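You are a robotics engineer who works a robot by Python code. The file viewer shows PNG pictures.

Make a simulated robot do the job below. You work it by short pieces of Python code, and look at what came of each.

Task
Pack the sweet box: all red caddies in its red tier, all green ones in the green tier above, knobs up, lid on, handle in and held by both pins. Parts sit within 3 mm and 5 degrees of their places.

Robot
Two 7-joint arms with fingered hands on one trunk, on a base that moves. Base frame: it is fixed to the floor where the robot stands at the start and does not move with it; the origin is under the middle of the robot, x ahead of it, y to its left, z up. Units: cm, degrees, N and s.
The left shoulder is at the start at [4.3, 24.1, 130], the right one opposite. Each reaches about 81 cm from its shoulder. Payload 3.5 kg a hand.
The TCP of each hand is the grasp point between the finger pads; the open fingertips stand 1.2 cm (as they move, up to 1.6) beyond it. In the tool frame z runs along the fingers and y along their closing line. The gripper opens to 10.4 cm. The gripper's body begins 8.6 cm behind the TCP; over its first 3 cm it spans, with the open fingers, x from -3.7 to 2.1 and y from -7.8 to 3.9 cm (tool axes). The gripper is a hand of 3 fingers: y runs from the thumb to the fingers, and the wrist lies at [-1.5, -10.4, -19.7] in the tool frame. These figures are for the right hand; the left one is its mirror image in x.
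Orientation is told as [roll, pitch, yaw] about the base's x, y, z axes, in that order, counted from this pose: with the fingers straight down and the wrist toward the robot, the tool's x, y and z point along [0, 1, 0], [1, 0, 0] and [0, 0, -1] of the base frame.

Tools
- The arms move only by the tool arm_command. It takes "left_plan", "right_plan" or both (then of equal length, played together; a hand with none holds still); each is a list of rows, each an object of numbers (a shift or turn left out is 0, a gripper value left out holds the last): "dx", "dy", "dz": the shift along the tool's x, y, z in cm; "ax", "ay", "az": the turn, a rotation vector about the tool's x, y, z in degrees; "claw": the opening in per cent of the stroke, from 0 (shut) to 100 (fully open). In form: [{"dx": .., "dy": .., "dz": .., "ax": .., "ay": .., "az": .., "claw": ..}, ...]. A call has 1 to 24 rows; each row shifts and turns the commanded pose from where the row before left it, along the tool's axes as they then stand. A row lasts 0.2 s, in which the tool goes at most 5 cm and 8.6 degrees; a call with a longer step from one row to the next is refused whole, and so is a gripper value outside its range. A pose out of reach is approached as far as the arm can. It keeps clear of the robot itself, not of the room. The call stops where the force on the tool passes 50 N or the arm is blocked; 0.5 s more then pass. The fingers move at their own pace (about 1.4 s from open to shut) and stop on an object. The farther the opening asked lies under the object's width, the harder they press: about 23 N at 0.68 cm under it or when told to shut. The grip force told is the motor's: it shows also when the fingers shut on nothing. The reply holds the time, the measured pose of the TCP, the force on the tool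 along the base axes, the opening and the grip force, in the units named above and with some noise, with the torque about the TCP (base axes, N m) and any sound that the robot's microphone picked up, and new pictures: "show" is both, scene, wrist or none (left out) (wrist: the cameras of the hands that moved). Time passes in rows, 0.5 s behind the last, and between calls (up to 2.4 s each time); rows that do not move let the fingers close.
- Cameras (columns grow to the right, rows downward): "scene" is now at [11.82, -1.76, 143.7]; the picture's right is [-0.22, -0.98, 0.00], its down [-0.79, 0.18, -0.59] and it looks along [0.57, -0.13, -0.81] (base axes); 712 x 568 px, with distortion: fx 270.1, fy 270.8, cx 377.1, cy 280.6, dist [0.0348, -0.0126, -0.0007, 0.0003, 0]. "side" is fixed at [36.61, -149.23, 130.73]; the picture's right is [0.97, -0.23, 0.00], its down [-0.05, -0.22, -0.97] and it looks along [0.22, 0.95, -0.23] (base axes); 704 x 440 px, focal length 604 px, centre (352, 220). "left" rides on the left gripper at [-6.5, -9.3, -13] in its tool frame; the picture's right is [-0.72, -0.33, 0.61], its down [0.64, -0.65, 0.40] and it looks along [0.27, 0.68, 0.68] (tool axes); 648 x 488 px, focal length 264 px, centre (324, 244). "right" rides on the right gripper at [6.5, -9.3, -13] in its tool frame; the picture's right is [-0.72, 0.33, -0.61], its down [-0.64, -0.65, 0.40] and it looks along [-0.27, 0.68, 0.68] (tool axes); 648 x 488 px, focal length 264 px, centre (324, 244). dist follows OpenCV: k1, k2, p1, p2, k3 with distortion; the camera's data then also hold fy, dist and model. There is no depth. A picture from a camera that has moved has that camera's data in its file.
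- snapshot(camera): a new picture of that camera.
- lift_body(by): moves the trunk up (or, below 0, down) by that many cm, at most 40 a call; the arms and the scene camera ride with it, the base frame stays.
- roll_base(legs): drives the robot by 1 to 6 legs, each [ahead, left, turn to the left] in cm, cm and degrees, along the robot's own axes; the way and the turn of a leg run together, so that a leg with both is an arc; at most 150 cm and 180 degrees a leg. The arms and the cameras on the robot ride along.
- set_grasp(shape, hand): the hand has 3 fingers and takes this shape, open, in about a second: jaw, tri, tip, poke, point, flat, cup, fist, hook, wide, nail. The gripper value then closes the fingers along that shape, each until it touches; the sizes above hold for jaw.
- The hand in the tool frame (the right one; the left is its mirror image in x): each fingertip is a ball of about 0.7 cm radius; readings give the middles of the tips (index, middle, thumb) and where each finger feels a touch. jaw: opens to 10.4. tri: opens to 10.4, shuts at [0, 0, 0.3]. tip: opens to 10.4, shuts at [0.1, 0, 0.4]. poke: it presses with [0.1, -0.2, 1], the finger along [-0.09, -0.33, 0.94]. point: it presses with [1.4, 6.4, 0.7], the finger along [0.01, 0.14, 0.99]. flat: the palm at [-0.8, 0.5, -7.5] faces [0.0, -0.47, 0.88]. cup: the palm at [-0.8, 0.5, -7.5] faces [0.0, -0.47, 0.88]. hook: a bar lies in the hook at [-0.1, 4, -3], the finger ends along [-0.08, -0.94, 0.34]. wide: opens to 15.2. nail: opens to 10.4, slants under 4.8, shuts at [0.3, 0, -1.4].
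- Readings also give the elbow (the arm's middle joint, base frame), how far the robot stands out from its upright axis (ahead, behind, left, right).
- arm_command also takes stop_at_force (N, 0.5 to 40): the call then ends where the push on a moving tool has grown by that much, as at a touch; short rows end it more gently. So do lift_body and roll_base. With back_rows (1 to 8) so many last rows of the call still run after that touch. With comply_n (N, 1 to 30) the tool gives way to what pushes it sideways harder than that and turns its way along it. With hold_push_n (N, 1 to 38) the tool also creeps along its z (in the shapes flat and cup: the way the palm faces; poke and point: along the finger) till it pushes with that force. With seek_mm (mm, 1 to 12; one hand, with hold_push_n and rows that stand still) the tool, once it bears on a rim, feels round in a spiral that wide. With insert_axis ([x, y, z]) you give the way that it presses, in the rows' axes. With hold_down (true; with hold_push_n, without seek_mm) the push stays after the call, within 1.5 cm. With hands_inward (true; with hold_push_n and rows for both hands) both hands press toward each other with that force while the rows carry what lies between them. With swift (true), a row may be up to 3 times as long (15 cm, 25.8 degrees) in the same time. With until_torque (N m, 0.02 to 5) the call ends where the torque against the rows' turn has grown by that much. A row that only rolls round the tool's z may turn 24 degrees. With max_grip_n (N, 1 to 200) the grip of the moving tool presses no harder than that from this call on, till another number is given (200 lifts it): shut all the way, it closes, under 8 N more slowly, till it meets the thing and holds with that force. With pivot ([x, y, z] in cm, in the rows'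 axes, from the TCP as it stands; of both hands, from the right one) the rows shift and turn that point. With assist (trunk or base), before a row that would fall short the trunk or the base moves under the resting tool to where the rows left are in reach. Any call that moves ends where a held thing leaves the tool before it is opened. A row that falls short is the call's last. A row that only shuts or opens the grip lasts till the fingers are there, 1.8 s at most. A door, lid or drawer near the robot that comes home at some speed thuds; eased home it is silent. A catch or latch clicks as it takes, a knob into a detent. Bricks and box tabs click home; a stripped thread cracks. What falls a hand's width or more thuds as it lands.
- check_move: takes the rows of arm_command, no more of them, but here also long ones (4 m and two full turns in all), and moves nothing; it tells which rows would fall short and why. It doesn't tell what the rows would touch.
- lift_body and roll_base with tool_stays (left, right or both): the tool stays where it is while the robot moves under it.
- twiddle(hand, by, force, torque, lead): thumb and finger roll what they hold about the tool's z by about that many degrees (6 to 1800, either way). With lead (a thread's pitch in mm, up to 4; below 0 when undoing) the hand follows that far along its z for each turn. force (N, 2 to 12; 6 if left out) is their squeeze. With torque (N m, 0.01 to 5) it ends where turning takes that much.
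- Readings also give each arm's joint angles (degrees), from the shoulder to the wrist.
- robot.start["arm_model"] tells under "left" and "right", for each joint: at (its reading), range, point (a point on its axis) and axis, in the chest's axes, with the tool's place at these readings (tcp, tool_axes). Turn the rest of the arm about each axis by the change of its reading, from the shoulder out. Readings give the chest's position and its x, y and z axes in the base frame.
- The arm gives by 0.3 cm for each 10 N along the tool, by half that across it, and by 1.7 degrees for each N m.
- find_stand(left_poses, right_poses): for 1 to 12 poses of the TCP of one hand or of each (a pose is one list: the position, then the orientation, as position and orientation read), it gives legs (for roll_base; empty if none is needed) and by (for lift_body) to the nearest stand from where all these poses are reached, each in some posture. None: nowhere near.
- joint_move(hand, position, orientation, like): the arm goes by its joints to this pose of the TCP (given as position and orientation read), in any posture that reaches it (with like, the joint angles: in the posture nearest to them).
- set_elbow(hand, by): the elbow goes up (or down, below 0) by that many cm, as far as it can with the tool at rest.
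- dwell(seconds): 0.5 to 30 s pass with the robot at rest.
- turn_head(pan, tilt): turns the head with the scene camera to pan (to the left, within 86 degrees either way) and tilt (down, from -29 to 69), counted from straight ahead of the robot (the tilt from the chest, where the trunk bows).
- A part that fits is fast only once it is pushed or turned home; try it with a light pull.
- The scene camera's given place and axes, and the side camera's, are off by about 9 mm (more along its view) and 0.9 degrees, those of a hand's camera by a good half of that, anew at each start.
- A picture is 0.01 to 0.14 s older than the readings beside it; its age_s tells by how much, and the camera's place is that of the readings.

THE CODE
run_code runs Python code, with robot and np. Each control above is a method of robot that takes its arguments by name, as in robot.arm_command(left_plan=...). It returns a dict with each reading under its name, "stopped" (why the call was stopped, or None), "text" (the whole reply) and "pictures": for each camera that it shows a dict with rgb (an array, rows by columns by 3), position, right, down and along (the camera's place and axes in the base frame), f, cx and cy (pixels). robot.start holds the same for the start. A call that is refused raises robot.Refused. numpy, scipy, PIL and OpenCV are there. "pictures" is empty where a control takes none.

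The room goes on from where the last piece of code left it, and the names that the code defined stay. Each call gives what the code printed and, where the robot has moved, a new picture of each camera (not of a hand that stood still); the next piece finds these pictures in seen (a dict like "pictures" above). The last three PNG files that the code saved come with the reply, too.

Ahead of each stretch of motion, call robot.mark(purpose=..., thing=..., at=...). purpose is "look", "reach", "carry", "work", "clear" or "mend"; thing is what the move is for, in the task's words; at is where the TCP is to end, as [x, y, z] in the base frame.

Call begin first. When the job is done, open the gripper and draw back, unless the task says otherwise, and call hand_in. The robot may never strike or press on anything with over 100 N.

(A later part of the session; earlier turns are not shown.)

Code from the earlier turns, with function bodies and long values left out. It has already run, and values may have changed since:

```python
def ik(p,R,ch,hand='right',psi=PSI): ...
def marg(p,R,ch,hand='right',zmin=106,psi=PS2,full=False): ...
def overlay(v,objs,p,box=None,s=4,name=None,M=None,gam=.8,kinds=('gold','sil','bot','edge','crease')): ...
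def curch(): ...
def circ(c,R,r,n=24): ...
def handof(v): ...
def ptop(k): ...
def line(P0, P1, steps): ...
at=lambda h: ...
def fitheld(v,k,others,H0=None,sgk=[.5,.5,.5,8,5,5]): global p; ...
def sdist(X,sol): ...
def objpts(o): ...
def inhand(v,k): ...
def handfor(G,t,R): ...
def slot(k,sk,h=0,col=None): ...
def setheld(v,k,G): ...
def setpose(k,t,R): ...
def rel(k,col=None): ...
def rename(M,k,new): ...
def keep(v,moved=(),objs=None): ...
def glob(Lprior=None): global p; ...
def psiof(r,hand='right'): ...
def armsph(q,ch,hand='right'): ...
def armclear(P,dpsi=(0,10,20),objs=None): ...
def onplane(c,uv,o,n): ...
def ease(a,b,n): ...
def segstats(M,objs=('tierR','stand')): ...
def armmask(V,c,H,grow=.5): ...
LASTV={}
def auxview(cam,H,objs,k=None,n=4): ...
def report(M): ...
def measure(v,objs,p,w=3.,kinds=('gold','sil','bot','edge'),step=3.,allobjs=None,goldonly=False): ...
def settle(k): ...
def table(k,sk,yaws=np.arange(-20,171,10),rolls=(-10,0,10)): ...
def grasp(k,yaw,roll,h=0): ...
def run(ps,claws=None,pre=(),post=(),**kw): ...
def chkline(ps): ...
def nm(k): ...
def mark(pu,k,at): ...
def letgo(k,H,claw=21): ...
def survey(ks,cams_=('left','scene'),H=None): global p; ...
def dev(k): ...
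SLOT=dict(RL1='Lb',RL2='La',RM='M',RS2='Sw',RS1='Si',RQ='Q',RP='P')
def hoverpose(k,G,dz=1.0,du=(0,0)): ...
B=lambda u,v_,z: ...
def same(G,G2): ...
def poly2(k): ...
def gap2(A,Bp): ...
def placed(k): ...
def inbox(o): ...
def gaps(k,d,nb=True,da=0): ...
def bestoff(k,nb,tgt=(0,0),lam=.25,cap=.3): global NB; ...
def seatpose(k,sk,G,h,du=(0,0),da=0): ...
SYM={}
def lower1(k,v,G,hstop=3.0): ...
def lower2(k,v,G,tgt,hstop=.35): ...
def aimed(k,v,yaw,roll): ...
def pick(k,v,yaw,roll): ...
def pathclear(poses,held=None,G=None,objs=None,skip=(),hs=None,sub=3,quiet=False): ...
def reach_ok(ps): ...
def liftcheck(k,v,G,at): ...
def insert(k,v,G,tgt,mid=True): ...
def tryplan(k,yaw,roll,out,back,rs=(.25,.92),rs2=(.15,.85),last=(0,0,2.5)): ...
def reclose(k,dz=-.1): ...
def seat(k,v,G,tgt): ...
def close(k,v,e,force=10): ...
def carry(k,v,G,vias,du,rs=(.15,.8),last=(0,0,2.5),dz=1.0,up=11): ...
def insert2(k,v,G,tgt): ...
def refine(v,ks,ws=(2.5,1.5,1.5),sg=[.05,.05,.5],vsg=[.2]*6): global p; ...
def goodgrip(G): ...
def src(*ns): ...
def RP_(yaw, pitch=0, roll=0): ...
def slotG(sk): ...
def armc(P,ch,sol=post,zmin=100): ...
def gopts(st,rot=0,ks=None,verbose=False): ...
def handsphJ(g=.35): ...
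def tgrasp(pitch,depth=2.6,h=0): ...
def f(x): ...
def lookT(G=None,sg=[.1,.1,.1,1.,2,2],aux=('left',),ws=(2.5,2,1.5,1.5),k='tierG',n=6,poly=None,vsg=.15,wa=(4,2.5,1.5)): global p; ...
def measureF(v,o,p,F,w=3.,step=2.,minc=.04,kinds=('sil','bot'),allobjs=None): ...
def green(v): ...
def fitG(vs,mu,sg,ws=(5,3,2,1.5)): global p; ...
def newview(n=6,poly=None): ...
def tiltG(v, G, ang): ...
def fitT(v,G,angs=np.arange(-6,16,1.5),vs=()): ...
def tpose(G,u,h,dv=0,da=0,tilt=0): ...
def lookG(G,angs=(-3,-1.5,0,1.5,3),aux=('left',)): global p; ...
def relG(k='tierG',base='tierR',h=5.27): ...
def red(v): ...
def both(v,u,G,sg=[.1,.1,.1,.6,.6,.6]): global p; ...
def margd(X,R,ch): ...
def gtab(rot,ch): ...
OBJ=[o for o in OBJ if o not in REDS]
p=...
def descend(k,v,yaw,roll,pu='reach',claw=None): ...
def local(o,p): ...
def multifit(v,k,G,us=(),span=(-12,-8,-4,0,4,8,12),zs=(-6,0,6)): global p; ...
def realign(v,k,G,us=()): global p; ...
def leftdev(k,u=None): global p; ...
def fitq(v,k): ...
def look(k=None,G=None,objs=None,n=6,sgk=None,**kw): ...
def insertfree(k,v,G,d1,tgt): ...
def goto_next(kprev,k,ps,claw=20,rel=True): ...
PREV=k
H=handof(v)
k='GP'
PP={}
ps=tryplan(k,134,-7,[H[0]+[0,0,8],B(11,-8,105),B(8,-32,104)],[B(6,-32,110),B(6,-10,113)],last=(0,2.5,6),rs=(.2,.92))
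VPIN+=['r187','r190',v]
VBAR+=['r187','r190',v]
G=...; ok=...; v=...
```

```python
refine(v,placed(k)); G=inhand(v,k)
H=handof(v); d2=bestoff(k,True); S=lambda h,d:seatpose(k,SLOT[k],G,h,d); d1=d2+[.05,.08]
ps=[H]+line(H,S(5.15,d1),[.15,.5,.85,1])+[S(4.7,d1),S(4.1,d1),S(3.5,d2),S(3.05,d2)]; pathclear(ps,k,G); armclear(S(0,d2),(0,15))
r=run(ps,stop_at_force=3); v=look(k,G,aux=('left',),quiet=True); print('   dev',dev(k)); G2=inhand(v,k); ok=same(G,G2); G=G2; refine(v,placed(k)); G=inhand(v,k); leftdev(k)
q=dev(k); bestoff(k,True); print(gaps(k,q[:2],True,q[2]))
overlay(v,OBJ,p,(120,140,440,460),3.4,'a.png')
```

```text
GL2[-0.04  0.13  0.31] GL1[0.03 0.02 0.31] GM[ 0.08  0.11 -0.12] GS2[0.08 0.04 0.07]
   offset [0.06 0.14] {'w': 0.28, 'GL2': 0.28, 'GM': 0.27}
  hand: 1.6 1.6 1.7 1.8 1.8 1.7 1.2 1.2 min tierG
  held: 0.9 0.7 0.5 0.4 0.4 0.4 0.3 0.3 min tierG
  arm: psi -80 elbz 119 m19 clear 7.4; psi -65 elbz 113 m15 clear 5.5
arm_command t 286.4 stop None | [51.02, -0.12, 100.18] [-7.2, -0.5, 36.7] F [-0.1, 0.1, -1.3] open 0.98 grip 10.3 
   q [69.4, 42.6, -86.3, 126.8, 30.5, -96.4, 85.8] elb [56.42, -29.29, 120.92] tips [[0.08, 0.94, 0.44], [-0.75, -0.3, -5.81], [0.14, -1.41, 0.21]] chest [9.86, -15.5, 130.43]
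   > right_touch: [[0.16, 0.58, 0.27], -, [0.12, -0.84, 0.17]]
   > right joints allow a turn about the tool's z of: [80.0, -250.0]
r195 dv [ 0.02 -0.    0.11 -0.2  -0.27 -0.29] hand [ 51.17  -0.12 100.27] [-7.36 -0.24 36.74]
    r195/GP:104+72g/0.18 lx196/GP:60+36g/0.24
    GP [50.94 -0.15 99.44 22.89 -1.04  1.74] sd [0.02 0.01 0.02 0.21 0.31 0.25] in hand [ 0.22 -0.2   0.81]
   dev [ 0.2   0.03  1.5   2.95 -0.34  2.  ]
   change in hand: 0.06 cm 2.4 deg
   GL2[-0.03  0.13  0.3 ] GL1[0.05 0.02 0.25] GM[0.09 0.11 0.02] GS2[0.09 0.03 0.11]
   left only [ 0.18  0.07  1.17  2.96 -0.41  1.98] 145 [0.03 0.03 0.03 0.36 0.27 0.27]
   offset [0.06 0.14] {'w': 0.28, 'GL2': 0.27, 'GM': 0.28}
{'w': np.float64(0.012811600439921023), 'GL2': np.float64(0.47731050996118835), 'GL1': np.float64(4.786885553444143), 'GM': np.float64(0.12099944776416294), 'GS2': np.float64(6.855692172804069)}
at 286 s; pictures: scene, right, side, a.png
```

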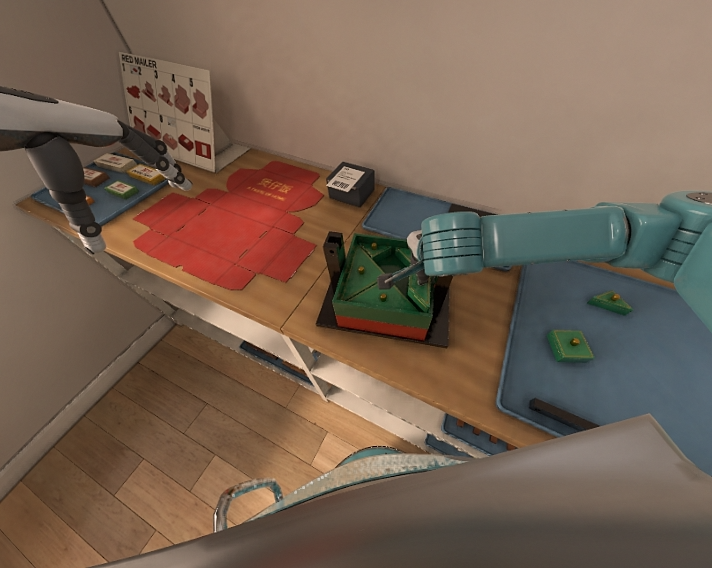

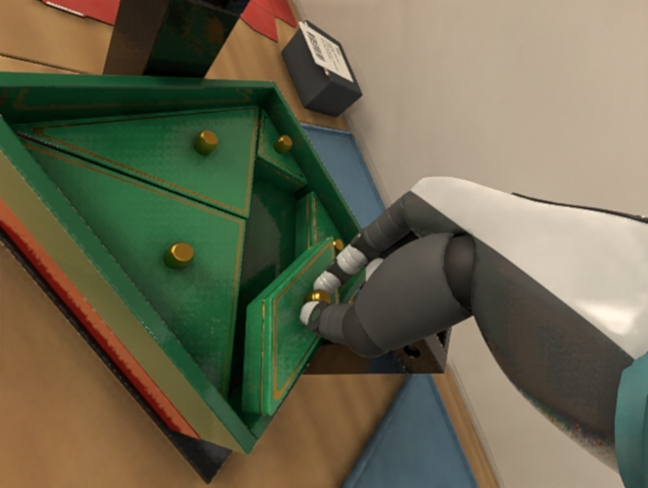

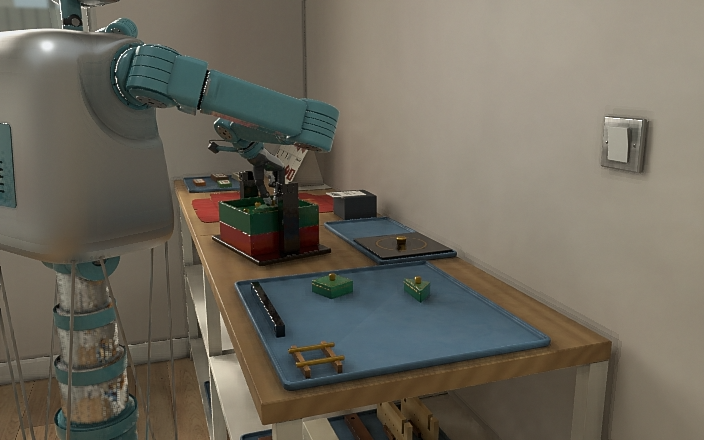

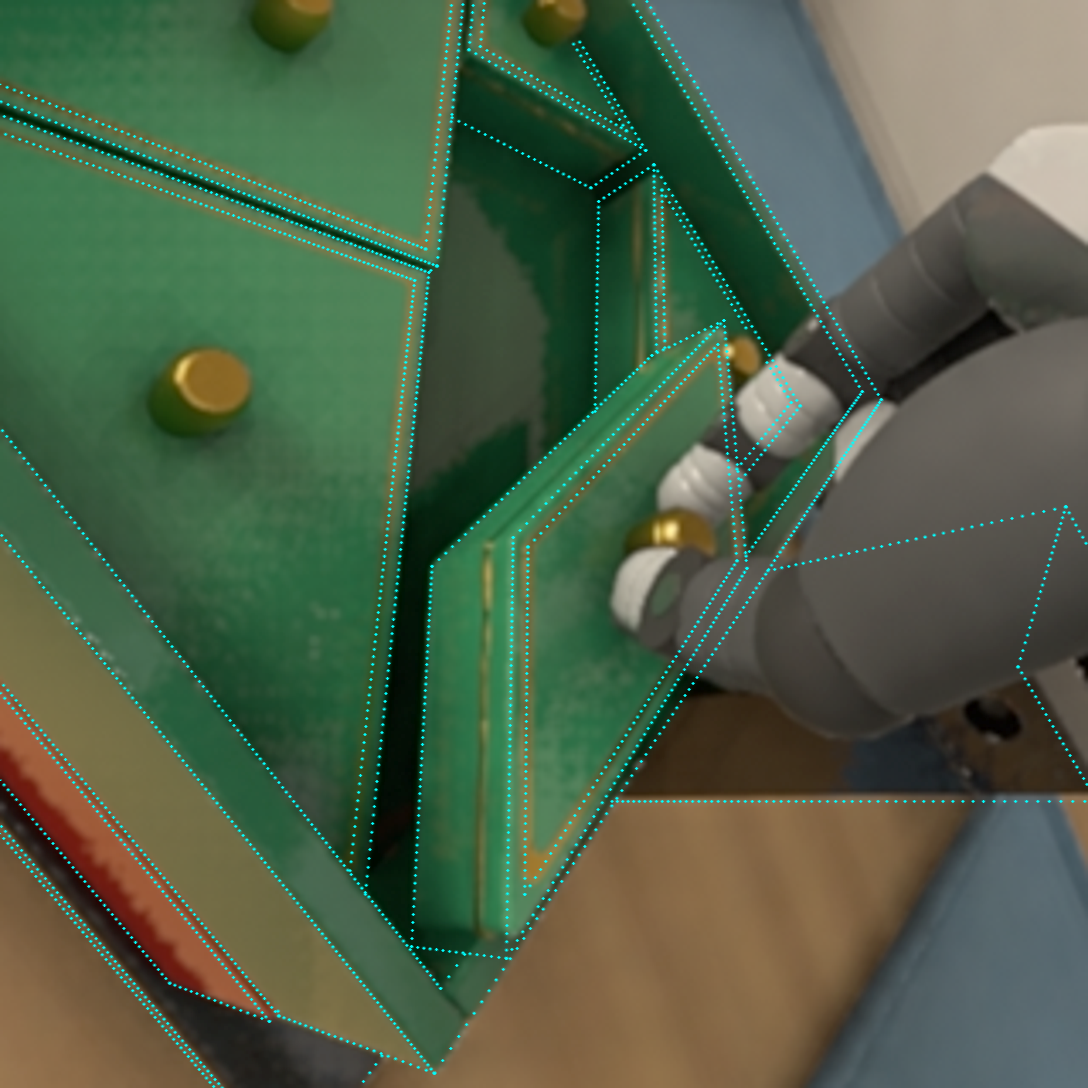

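```python
H=handof(v); d2=bestoff(k,True); S=lambda h,d:seatpose(k,SLOT[k],G,h,d)
r=run([H]+line(H,S(2.85,d2),[.3,.8,1]),stop_at_force=3); v=look(k,G,aux=('left',),quiet=True); print('   dev',dev(k)); G2=inhand(v,k); ok=same(G,G2); G=G2; leftdev(k)
q=dev(k); print(gaps(k,q[:2],True,q[2]))
if ok and abs(q[2])<1.2:
    v,G,ok=insert2(k,v,G,(0,0)); print(ok); leftdev(k)
overlay(v,OBJ,p,(120,140,440,460),3.4,'a.png')
```

```text
offset [0.06 0.14] {'w': 0.28, 'GL2': 0.27, 'GM': 0.28}
arm_command t 287.3 stop None | [50.69, -0.0, 100.05] [-7.4, -2.6, 35.2] F [1.1, -0.1, -0.8] open 0.98 grip 10.1 
   q [68.7, 41.6, -87.0, 127.6, 27.7, -98.8, 88.3] elb [56.43, -29.01, 120.18] tips [[0.08, 0.94, 0.44], [-0.75, -0.3, -5.81], [0.14, -1.41, 0.21]] chest [9.85, -15.52, 130.43]
   > right_touch: [[0.14, 0.51, 0.25], -, [0.09, -0.93, 0.19]]
   > right joints allow a turn about the tool's z of: [80.0, -250.0]
r197 dv [ 0.15 -0.15  0.07 -0.21 -0.22 -0.3 ] hand [ 50.91  -0.07 100.27] [-7.45 -2.2  35.21]
    r197/GP:106+72g/0.19 lx198/GP:59+42g/0.28
    GP [50.71 -0.08 99.42 21.32 -0.    0.33] sd [0.02 0.01 0.02 0.2  0.3  0.25] in hand [ 0.21 -0.2   0.82]
   dev [ 0.01  0.19 -0.07  2.93  0.12  0.31]
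   change in hand: 0.01 cm 0.2 deg
   left only [-0.02  0.23 -0.19  2.94  0.01  0.26] 155 [0.03 0.02 0.03 0.33 0.27 0.27]
{'w': np.float64(0.32257930166831805), 'GL2': np.float64(0.1920525723380845), 'GL1': np.float64(4.69095135908993), 'GM': np.float64(0.3441874585362674), 'GS2': np.float64(6.954581047604071)}
   offset [0.06 0.14] {'w': 0.28, 'GL2': 0.27, 'GM': 0.28}
  arm: psi -82 elbz 119 m18 clear 7.3; psi -67 elbz 114 m14 clear 5.8
arm_command t 288.9 stop None | [50.65, -0.19, 97.44] [-7.5, -3.0, 35.1] F [1.1, -1.8, -1.1] open 0.93 grip 9.8 
   q [65.7, 41.4, -89.0, 125.6, 23.1, -96.3, 89.2] elb [55.92, -29.38, 118.93] tips [[0.12, 0.96, 0.37], [-0.75, -0.3, -5.81], [0.02, -1.37, 0.21]] chest [9.85, -15.51, 130.43]
   > right_touch: [[0.14, 0.56, 0.47], -, [0.06, -1.02, 0.31]]
   > right joints allow a turn about the tool's z of: [80.0, -250.0]
r199 dv [ 0.01 -0.08  0.1  -0.3  -0.15 -0.18] hand [50.9  -0.22 97.65] [-7.49 -2.68 35.17]
    r199/GP:58+72g/0.21 lx200/GP:29+32g/0.31
    GP [50.74 -0.24 96.78 21.96 -0.37  0.08] sd [0.02 0.01 0.03 0.24 0.33 0.37] in hand [ 0.19 -0.18  0.85]
   dev [-0.02  0.03  0.57  0.29 -0.31  0.21]
   change in hand: 0.04 cm 0.9 deg
arm_command t 290.5 stop stopped in row 5 (right hand): the force on the tool changed by as much as was asked; the commanded pose now lies on the row's line, as far along as the tool got | [50.77, -0.19, 97.15] [-7.4, -3.5, 34.5] F [0.2, -0.1, 0.8] open 0.86 grip 10.0 
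   q [66.1, 41.2, -90.3, 125.2, 22.4, -96.1, 90.4] elb [55.82, -29.04, 119.01] tips [[0.12, 0.96, 0.37], [-0.75, -0.3, -5.81], [0.02, -1.37, 0.21]] chest [9.84, -15.52, 130.47]
   > right_touch: [[0.07, 0.58, 0.42], -, [0.06, -0.85, 0.31]]
   > right joints allow a turn about the tool's z of: [80.0, -250.0]
   > stopped in row 5 (right hand): the force on the tool changed by as much as was asked; the commanded pose now lies on the row's line, as far along as the tool got
r201 dv [ 0.24 -0.06  0.18 -0.26 -0.17 -0.16] hand [51.03 -0.2  97.36] [-7.54 -3.18 34.61]
    r201/GP:41+73g/0.15 lx202/GP:26+29g/0.27
    GP [50.91 -0.22 96.5  22.54 -0.35  0.19] sd [0.03 0.01 0.03 0.23 0.29 0.33] in hand [ 0.16 -0.16  0.84]
   dev [ 0.14 -0.02  1.15  0.01 -0.26  0.31]
True
   left only [ 0.14  0.02  0.8   0.01 -0.19  0.31] 83 [0.04 0.03 0.03 0.4  0.28 0.28]
at 290 s; pictures: scene, right, side, a.png
```

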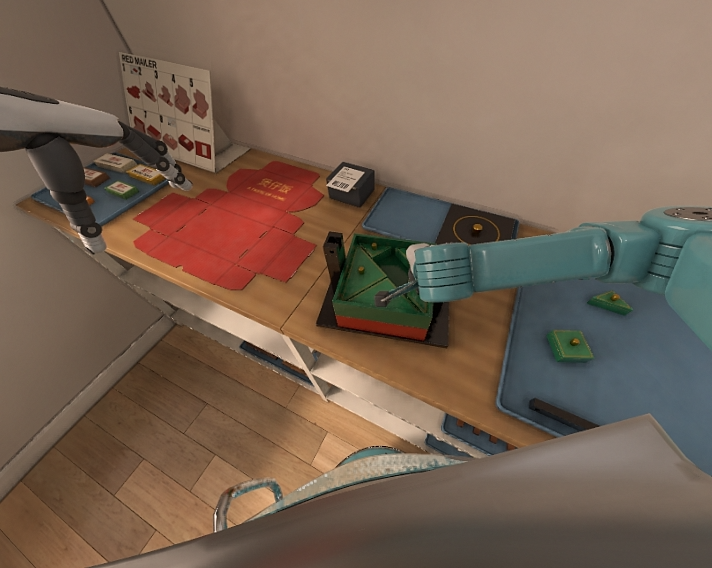

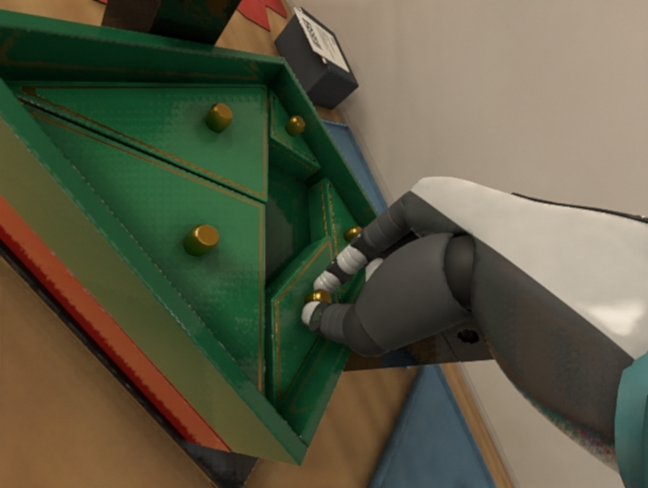

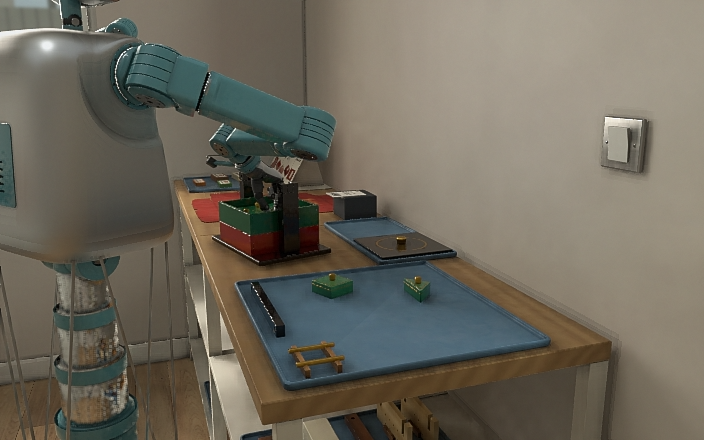

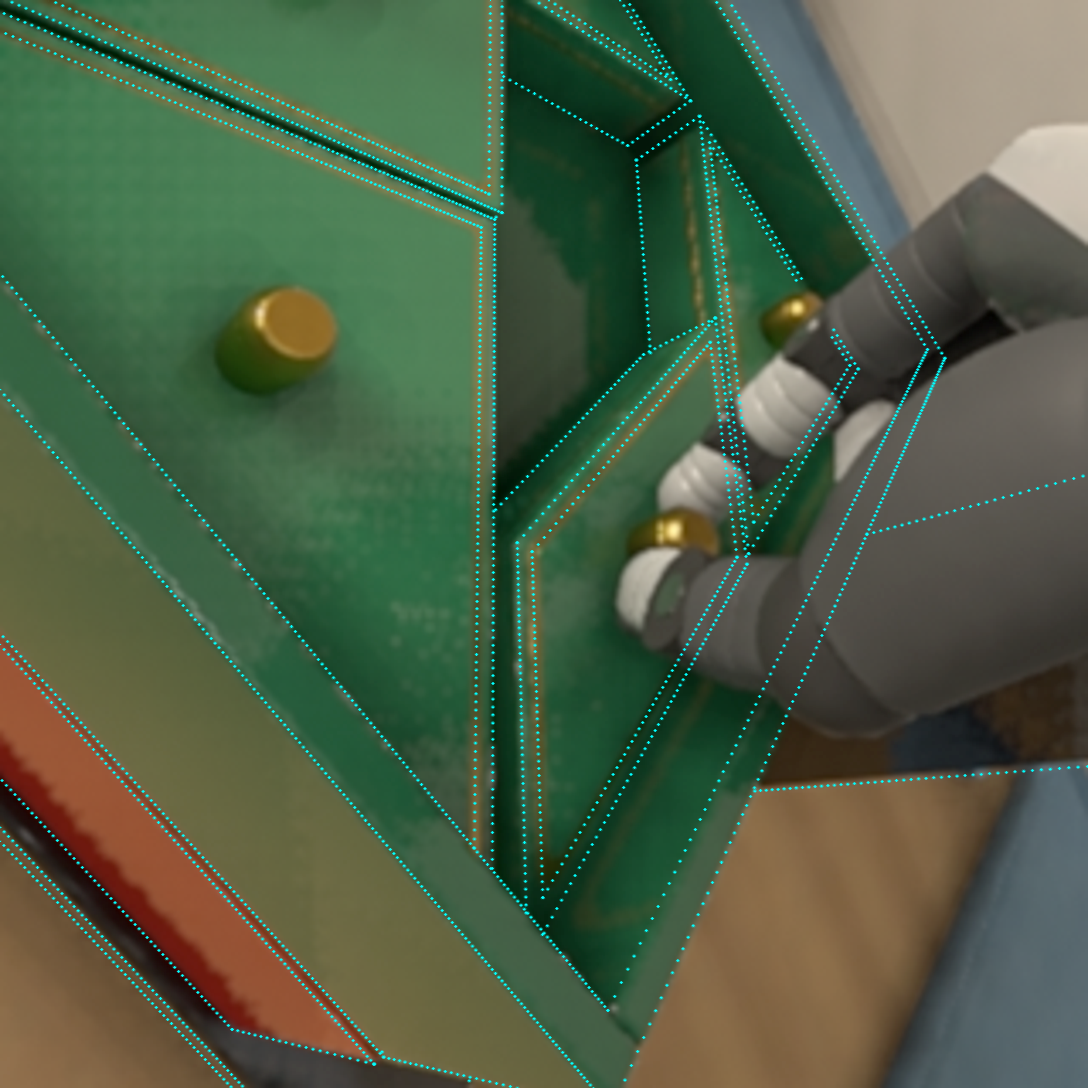

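```python
settle(k); PREV=k; H=handof(v); k='GQ'
t_,R_=slot(k,SLOT[k])
for sy in (0,90,180,270):
    d=(np.degrees(np.arctan2(R_[1,0],R_[0,0]))+sy-p[k][2]+180)%360-180
    if 20<d<50: SYM[k]=sy; print(sy,d)
ps=tryplan(k,68,0,[H[0]+[0,0,9],B(-1,-4,110.5),B(4,-16,110.5)],[B(6,-22,109),B(9,-8,110)],last=(0,0,7),rs=(.25,.92))
print([int(margd(*P_,curch())) for P_ in ps])
```

```text
270 36.249308052292236
17
  hand: 0.8 1.1 1.2 1.8 2.6 3.5 3.0 2.7 4.0 6.6 10.0 11.7 10.5 9.8 10.0 10.1 min stand
  place [54.66  8.63 97.22] [  0.     0.   104.25] [2.92 1.84]
18
  hand: 10.1 10.1 9.9 9.8 11.5 11.6 11.9 8.2 4.8 3.9 3.8 4.4 3.8 3.9 5.5 3.8 3.6 min tierG
  held: 10.4 10.3 10.2 9.7 9.0 9.4 11.6 8.1 4.3 2.3 1.1 1.4 1.9 3.2 3.2 1.5 1.0 min tierG
  all: every row is in reach
[18, 18, 16, 14, 14, 14, 12, 9, 7, 7, 7, 10, 14, 19, 19, 19, 19]
at 290 s; pictures: scene, side
```

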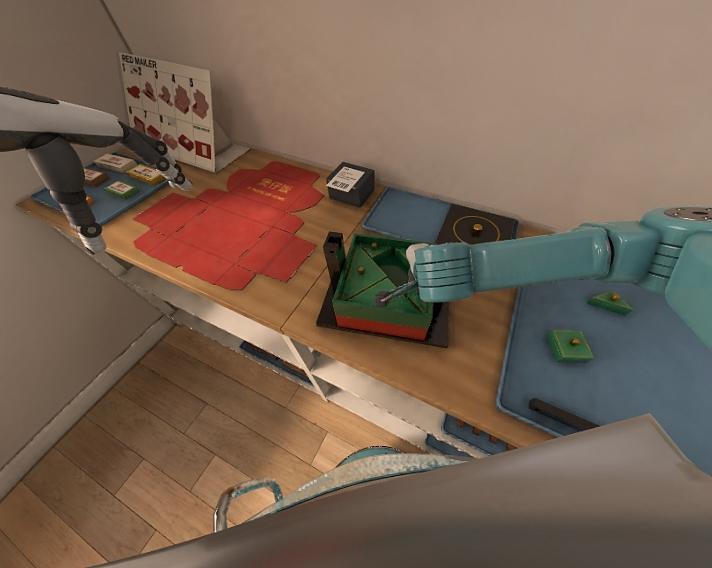

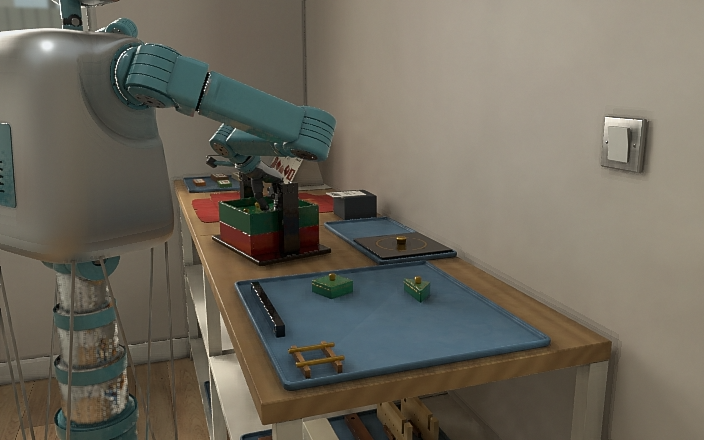

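```python
ps=tryplan(k,70,0,[H[0]+[0,0,9],B(2,-4,110.5),B(8,-16,110)],[B(6,-22,109),B(11,-8,110)],last=(0,0,7),rs=(.2,.8))
print([int(margd(*P_,curch())) for P_ in ps]); c=pathclear(ps,skip=(k,PREV),quiet=True)
if c[4:].min()>2:
    v=goto_next(PREV,k,ps); VBAR.append(v); v,G=pick(k,v,70,0)
    if G is not None: goodgrip(G); overlay(v,OBJ,p,(0,60,520,488),2,'a.png'); VBAR.append(v)
```

```text
18
  hand: 0.8 1.1 1.2 1.8 3.0 3.2 3.2 2.7 4.0 4.9 7.6 11.0 10.8 10.1 9.5 9.9 10.1 min stand
  place [54.65  8.63 97.22] [  0.     0.   106.25] [2.81 1.93]
18
  hand: 10.2 10.2 10.0 9.8 11.7 11.8 11.5 7.8 4.7 4.3 4.6 5.6 4.3 4.3 5.5 3.8 3.7 min tierG
  held: 10.4 10.3 10.2 9.6 9.0 9.6 11.6 7.7 4.2 2.4 1.9 2.8 2.9 3.7 3.3 1.6 1.0 min tierG
  all: every row is in reach
[18, 18, 16, 14, 15, 19, 19, 19, 17, 16, 16, 16, 18, 20, 20, 19, 19, 20]
   opened 1.99 [None, None, [0.42, -2.32, 1.15]]
arm_command t 295.5 stop None | [59.55, -32.37, 93.16] [-0.2, -0.3, 69.9] F [-0.1, 0.6, 0.7] open 2.71 grip 0.1 
   q [68.3, 107.8, -110.6, 115.0, 116.7, -13.5, -52.0] elb [43.72, -57.37, 132.35] tips [[0.04, 2.09, 0.47], [-0.92, -0.39, -4.71], [-0.07, -2.1, 0.27]] chest [9.93, -15.51, 130.82]
   > right joints allow a turn about the tool's z of: [0.0, -180.0]
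r203 dv [-0.11  0.01  0.01 -0.03  0.22  0.03] hand [ 59.58 -32.3   93.34] [-0.34 -0.32 69.81]
    r203/GQ:61+46g/0.10
    GQ [  59.55  -32.52 -104.84] sd [0.01 0.01 0.26] in hand [-0.03 -0.24  3.5 ]
    lx204/GL2:54+51g/0.12 lx204/GL1:34+34g/0.15 lx204/GP:41+28g/0.13 lx204/GM:44+5g/0.11 lx204/GS2:13+4g/0.12 sx205/GL2:30+8g/0.29 sx205/GL1:31+4g/0.22 sx205/GP:22+21g/0.20 sx205/GM:25+5g/0.32 sx205/GS2:12+0g/0.29
    GL2 [-0.06  0.11  0.18 -0.   -0.    0.  ] sd [0.01 0.02 0.19]
    GL1 [ 0.05 -0.02  0.22 -0.   -0.    0.  ] sd [0.02 0.02 0.24]
    GP [ 0.15  0.01  0.8  -0.   -0.    0.  ] sd [0.03 0.02 0.27]
    GM [ 0.12  0.1  -0.26 -0.   -0.    0.  ] sd [0.04 0.04 0.59]
    GS2 [ 0.04  0.1   0.67 -0.   -0.    0.  ] sd [0.07 0.05 0.99]
   hover error [-0.08  0.15 -0.03] samples 107
arm_command t 297.6 stop None | [59.56, -32.7, 90.46] [0.1, 0.2, 70.3] F [0.0, -0.3, 2.4] open 2.72 grip 0.0 
   q [75.3, 104.4, -120.6, 110.4, 124.0, -12.0, -61.3] elb [44.5, -56.63, 130.75] tips [[0.04, 2.09, 0.47], [-0.92, -0.39, -4.71], [0.05, -2.22, 0.29]] chest [9.9, -15.51, 130.82]
   > right_touch: [[0.3, 2.17, 1.19], -, [0.46, -2.51, 1.24]]
   > right joints allow a turn about the tool's z of: [0.0, -180.0]
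r206 dv [-0.06 -0.11  0.11 -0.23  0.1  -0.13] hand [ 59.67 -32.59  90.55] [-0.04  0.21 70.31]
    r206/GQ:57+41g/0.07
    GQ [  59.55  -32.52 -104.86] sd [0.01 0.01 0.25] in hand [0.13 0.03 0.71]
   pinch error (tool axes) [ 0.05  0.13 -0.02]
arm_command t 298.5 stop None | [59.48, -32.48, 90.47] [0.2, 0.2, 70.3] F [0.5, -1.5, 5.0] open 1.17 grip 0.0 
   q [74.9, 104.3, -120.2, 110.6, 123.7, -11.8, -60.8] elb [44.5, -56.63, 130.75] tips [[0.07, 1.4, 0.42], [-0.92, -0.39, -4.71], [0.03, -1.37, 0.4]] chest [9.88, -15.51, 130.82]
   > right_touch: [[0.28, 1.63, 1.21], -, [0.22, -1.71, 1.04]]
   > right joints allow a turn about the tool's z of: [0.0, -180.0]
arm_command t 299.7 stop None | [59.47, -32.47, 90.47] [0.2, 0.2, 70.3] F [-0.28, -0.35, 0.7] open 0.89 grip 10.1 
   q [74.6, 104.3, -120.0, 110.7, 123.5, -11.8, -60.5] elb [44.81, -56.82, 131.12] tips [[0.03, 1.13, 0.43], [-0.9, -0.43, -5.42], [0.0, -1.15, 0.27]] chest [9.92, -15.51, 130.82]
   > right_touch: [[0.07, 0.77, 0.47], -, [0.02, -0.67, 0.27]]
   > right joints allow a turn about the tool's z of: [0.0, -180.0]
    [  59.56  -32.39   89.86 -103.29   -0.19    0.06] in hand [0.06 0.03 0.75]
   grip ok True [0.06 0.03 0.4 ]
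at 300 s; pictures: scene, right, side, a.png
```

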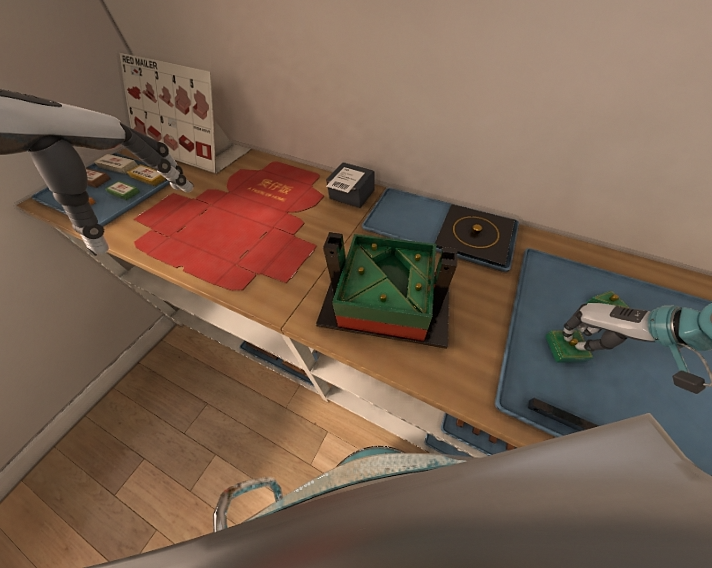

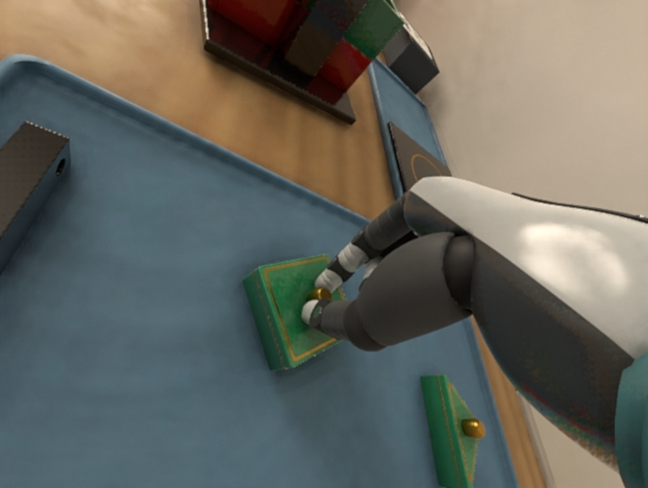

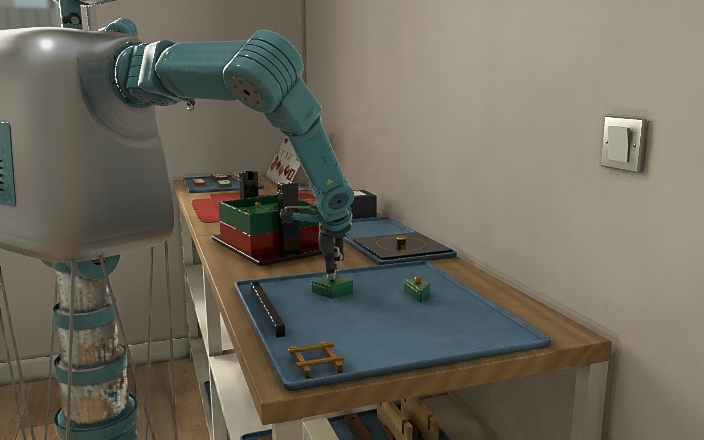

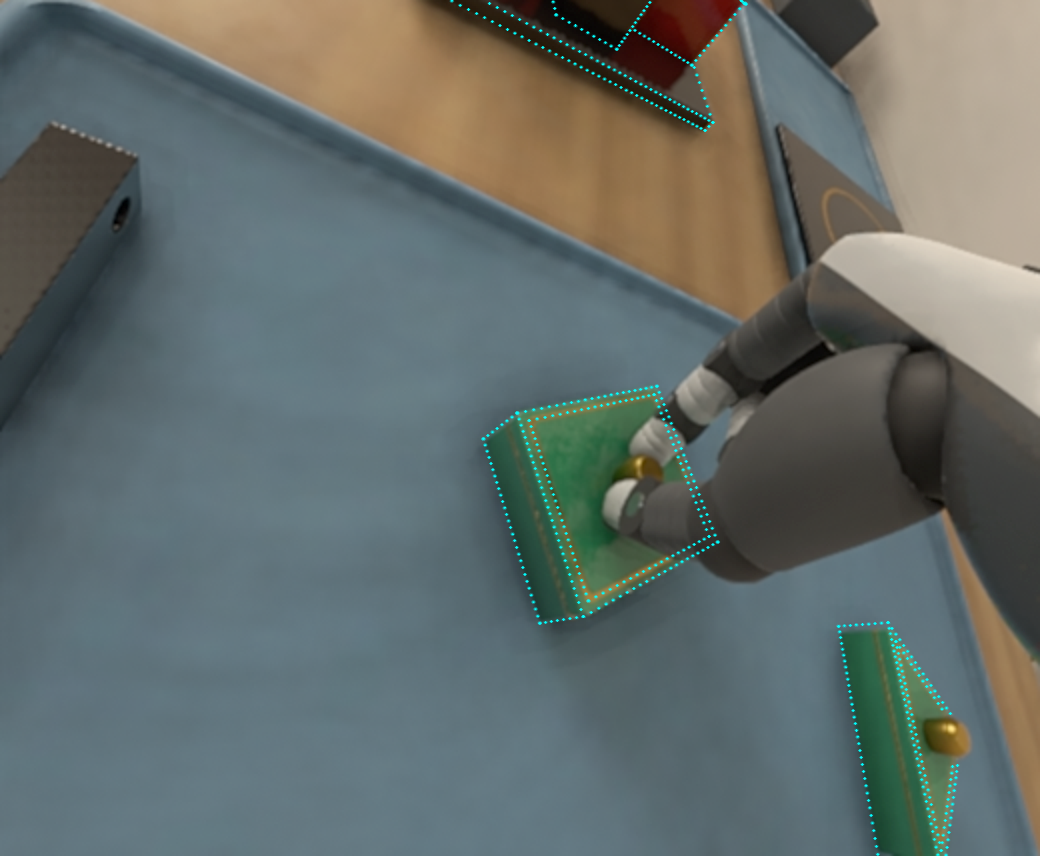

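```python
du=bestoff(k,True)
v,G,ok=carry(k,v,G,[B(7,-22,108),B(12,-8,109)],du+[-.1,0],rs=(.25,.85),last=(0.5,0,5.5),up=11); print(ok)
if ok: G=realign(v,k,G,[LASTV['left']]); refine(v,placed(k)); G=inhand(v,k); print(dev(k)); leftdev(k)
overlay(v,OBJ,p,(60,120,500,488),2.6,'a.png')
```

```text
offset [ 0.   -0.04] {'w': 0.24, 'GL2': 0.5, 'GL1': 0.22, 'GP': 0.44, 'GM': 0.22, 'GS2': 0.35}
19
  hand: 10.3 10.2 10.0 9.8 11.3 11.3 12.8 9.5 6.2 4.7 5.1 5.2 6.4 5.0 4.3 5.1 3.8 3.7 min tierG
  held: 10.3 10.3 10.1 9.5 8.9 9.0 10.9 9.5 6.0 4.0 2.8 2.8 3.8 3.6 4.0 3.3 1.6 1.0 min tierG
arm_command t 303.7 stop None | [54.57, 8.18, 102.86] [0.1, 0.0, 104.9] F [0.4, -0.5, -0.8] open 0.92 grip 10.5 
   q [71.1, 43.2, -71.9, 94.7, 83.2, -57.5, -15.2] elb [57.2, -29.51, 121.73] tips [[0.03, 1.13, 0.43], [-0.82, -0.27, -5.85], [0.05, -1.17, 0.35]] chest [9.98, -15.4, 130.14]
   > right_touch: [[0.15, 0.68, 0.26], -, [0.04, -0.75, 0.3]]
   > right joints allow a turn about the tool's z of: [190.0, -100.0]
r208 dv [-0.07 -0.03  0.06 -0.13  0.3  -0.21] hand [ 54.74   8.2  103.07] [ -0.25  -0.07 104.83]
    r208/GQ:68+53g/0.20 lx209/GQ:34+18g/0.24
    GQ [ 54.64   8.19 102.34 -68.     0.18  -1.09] sd [0.01 0.01 0.02 0.3  0.32 0.51] in hand [0.1  0.01 0.73]
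   dev [-0.08 -0.31  0.6   5.85 -0.23 -1.08]
   change in hand: 0.05 cm 1.1 deg
True
    r208/GL2:140+182g/0.19 r208/GL1:63+40g/0.11 r208/GP:159+136g/0.35 r208/GM:71+87g/0.31 r208/stand:59+0g/0.72 r208/tierG:512+0g/0.58
    r208/GQ:68+53g/0.17 lx209/GQ:34+18g/0.23
   dv [-0.01 -0.01  0.08 -0.11  0.14 -0.15] dev [-0.07 -0.3   0.58  5.85 -0.4  -1.01]
   GL2[-0.07  0.1   0.3 ] GL1[ 0.03 -0.02  0.36] GP[ 0.17 -0.02  1.12] GM[ 0.09  0.07 -0.23] GS2[0.04 0.1  0.67]
[-0.08 -0.35  0.64  5.86 -0.26 -1.01]
   left only [-0.08 -0.26  0.38  5.86 -0.29 -0.94] 80 [0.04 0.02 0.03 0.59 0.28 0.28]
at 304 s; pictures: scene, right, side, a.png
```

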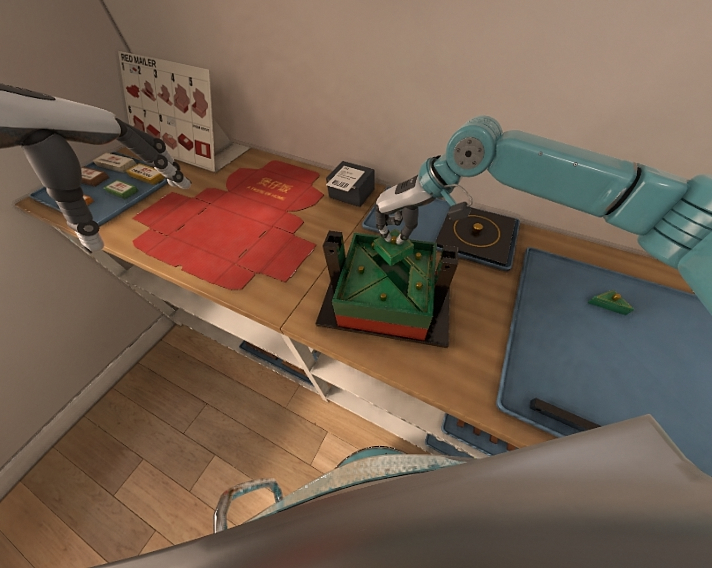

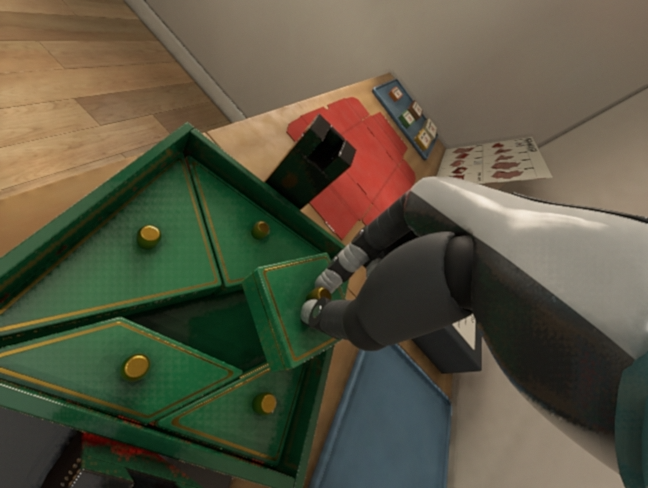

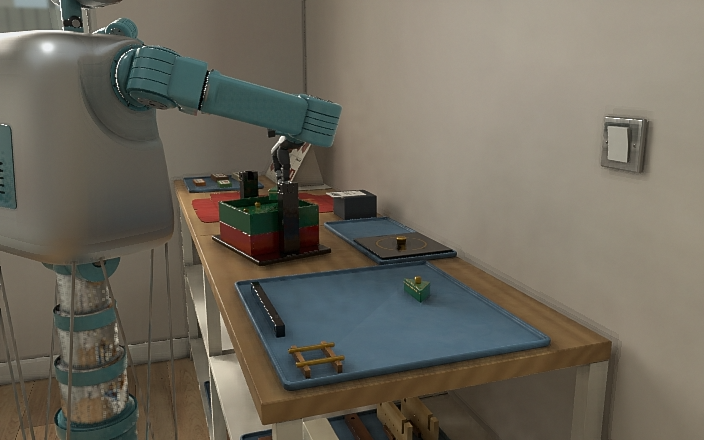

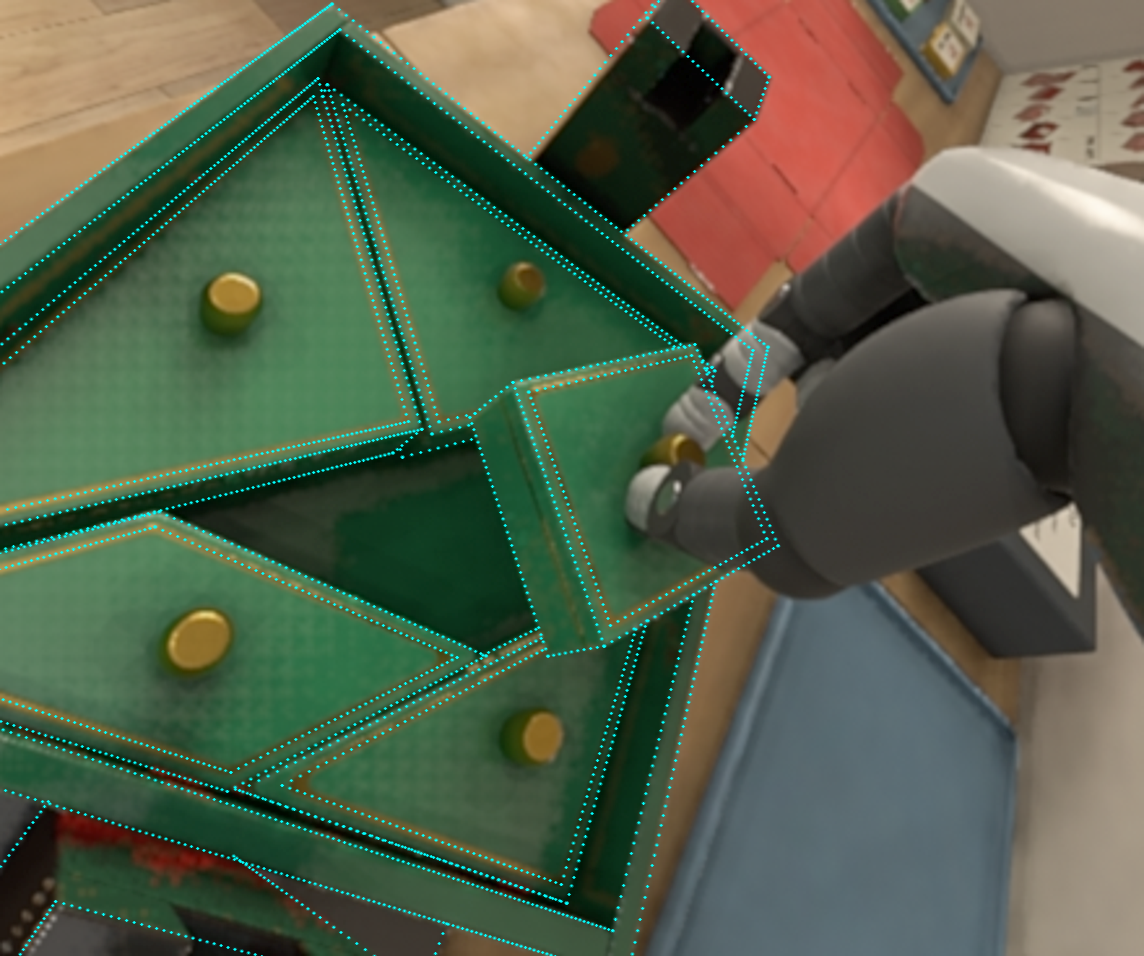

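```python
ps=lower1(k,v,G); r=run(ps,stop_at_force=3); v=look(k,G,aux=('left',),quiet=True); print('   dev',dev(k)); G2=inhand(v,k); ok=same(G,G2); refine(v,placed(k)); G=inhand(v,k); leftdev(k)
q=dev(k); bestoff(k,True); print(q,gaps(k,q[:2],True,q[2]))
if ok and not r['stopped'] and abs(q[2])<1.5:
    v,G,ok=insert2(k,v,G,(.06,.03)); print(ok); leftdev(k)
overlay(v,OBJ,p,(120,140,440,460),3.4,'a.png')
```

```text
offset [-0.06  0.  ] {'w': 0.3}
   offset [ 0.   -0.04] {'w': 0.24, 'GL2': 0.52, 'GL1': 0.22, 'GP': 0.44, 'GM': 0.23, 'GS2': 0.35}
  hand: 3.7 3.6 3.5 2.8 2.4 2.3 2.3 min GS2
  held: 1.0 0.7 0.5 0.3 0.3 0.2 0.2 min tierG
  arm: psi -77 elbz 119 m54 clear 6.8; psi -62 elbz 115 m52 clear 6.1
arm_command t 305.7 stop None | [54.53, 8.52, 100.09] [1.1, 0.0, 104.4] F [-1.3, -0.4, -0.3] open 0.91 grip 10.2 
   q [69.4, 42.1, -74.1, 91.9, 83.0, -54.0, -16.5] elb [56.61, -28.95, 120.93] tips [[0.03, 1.13, 0.43], [-0.82, -0.27, -5.85], [-0.19, -1.17, 0.37]] chest [9.98, -15.39, 130.12]
   > right_touch: [[0.08, 0.72, 0.32], -, [-0.18, -0.67, 0.29]]
   > right joints allow a turn about the tool's z of: [200.0, -90.0]
r210 dv [ 0.06  0.02  0.12 -0.07  0.09 -0.17] hand [ 54.72   8.52 100.26] [  0.81  -0.13 104.42]
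    r210/GQ:72+54g/0.17 lx211/GQ:32+19g/0.27
    GQ [ 54.66   8.5   99.55 -65.27  -0.    -0.93] sd [0.01 0.01 0.02 0.28 0.3  0.46] in hand [ 0.05 -0.    0.7 ]
   dev [ 0.05 -0.03  3.34  3.06 -0.34 -0.86]
   change in hand: 0.06 cm 3.3 deg
   GL2[-0.1   0.12  0.34] GL1[ 0.   -0.01  0.44] GP[ 0.15 -0.01  1.18] GM[ 0.08  0.09 -0.25] GS2[0.04 0.1  0.67]
   left only [ 0.04  0.02  3.56  3.07 -0.32 -0.82] 72 [0.04 0.02 0.03 0.67 0.29 0.29]
   offset [0. 0.] {'w': 0.24, 'GL2': 0.54, 'GL1': 0.22, 'GP': 0.47, 'GM': 0.23, 'GS2': 0.32}
[ 0.03 -0.01  3.36  3.07 -0.38 -0.89] {'w': np.float64(0.21630468310119966), 'GL2': np.float64(0.6494537976314945), 'GL1': np.float64(0.11891042154219154), 'GP': np.float64(0.6382823867266105), 'GM': np.float64(0.03334161846829087), 'GS2': np.float64(0.21910793416663576)}
at 306 s; pictures: scene, right, side, a.png
```

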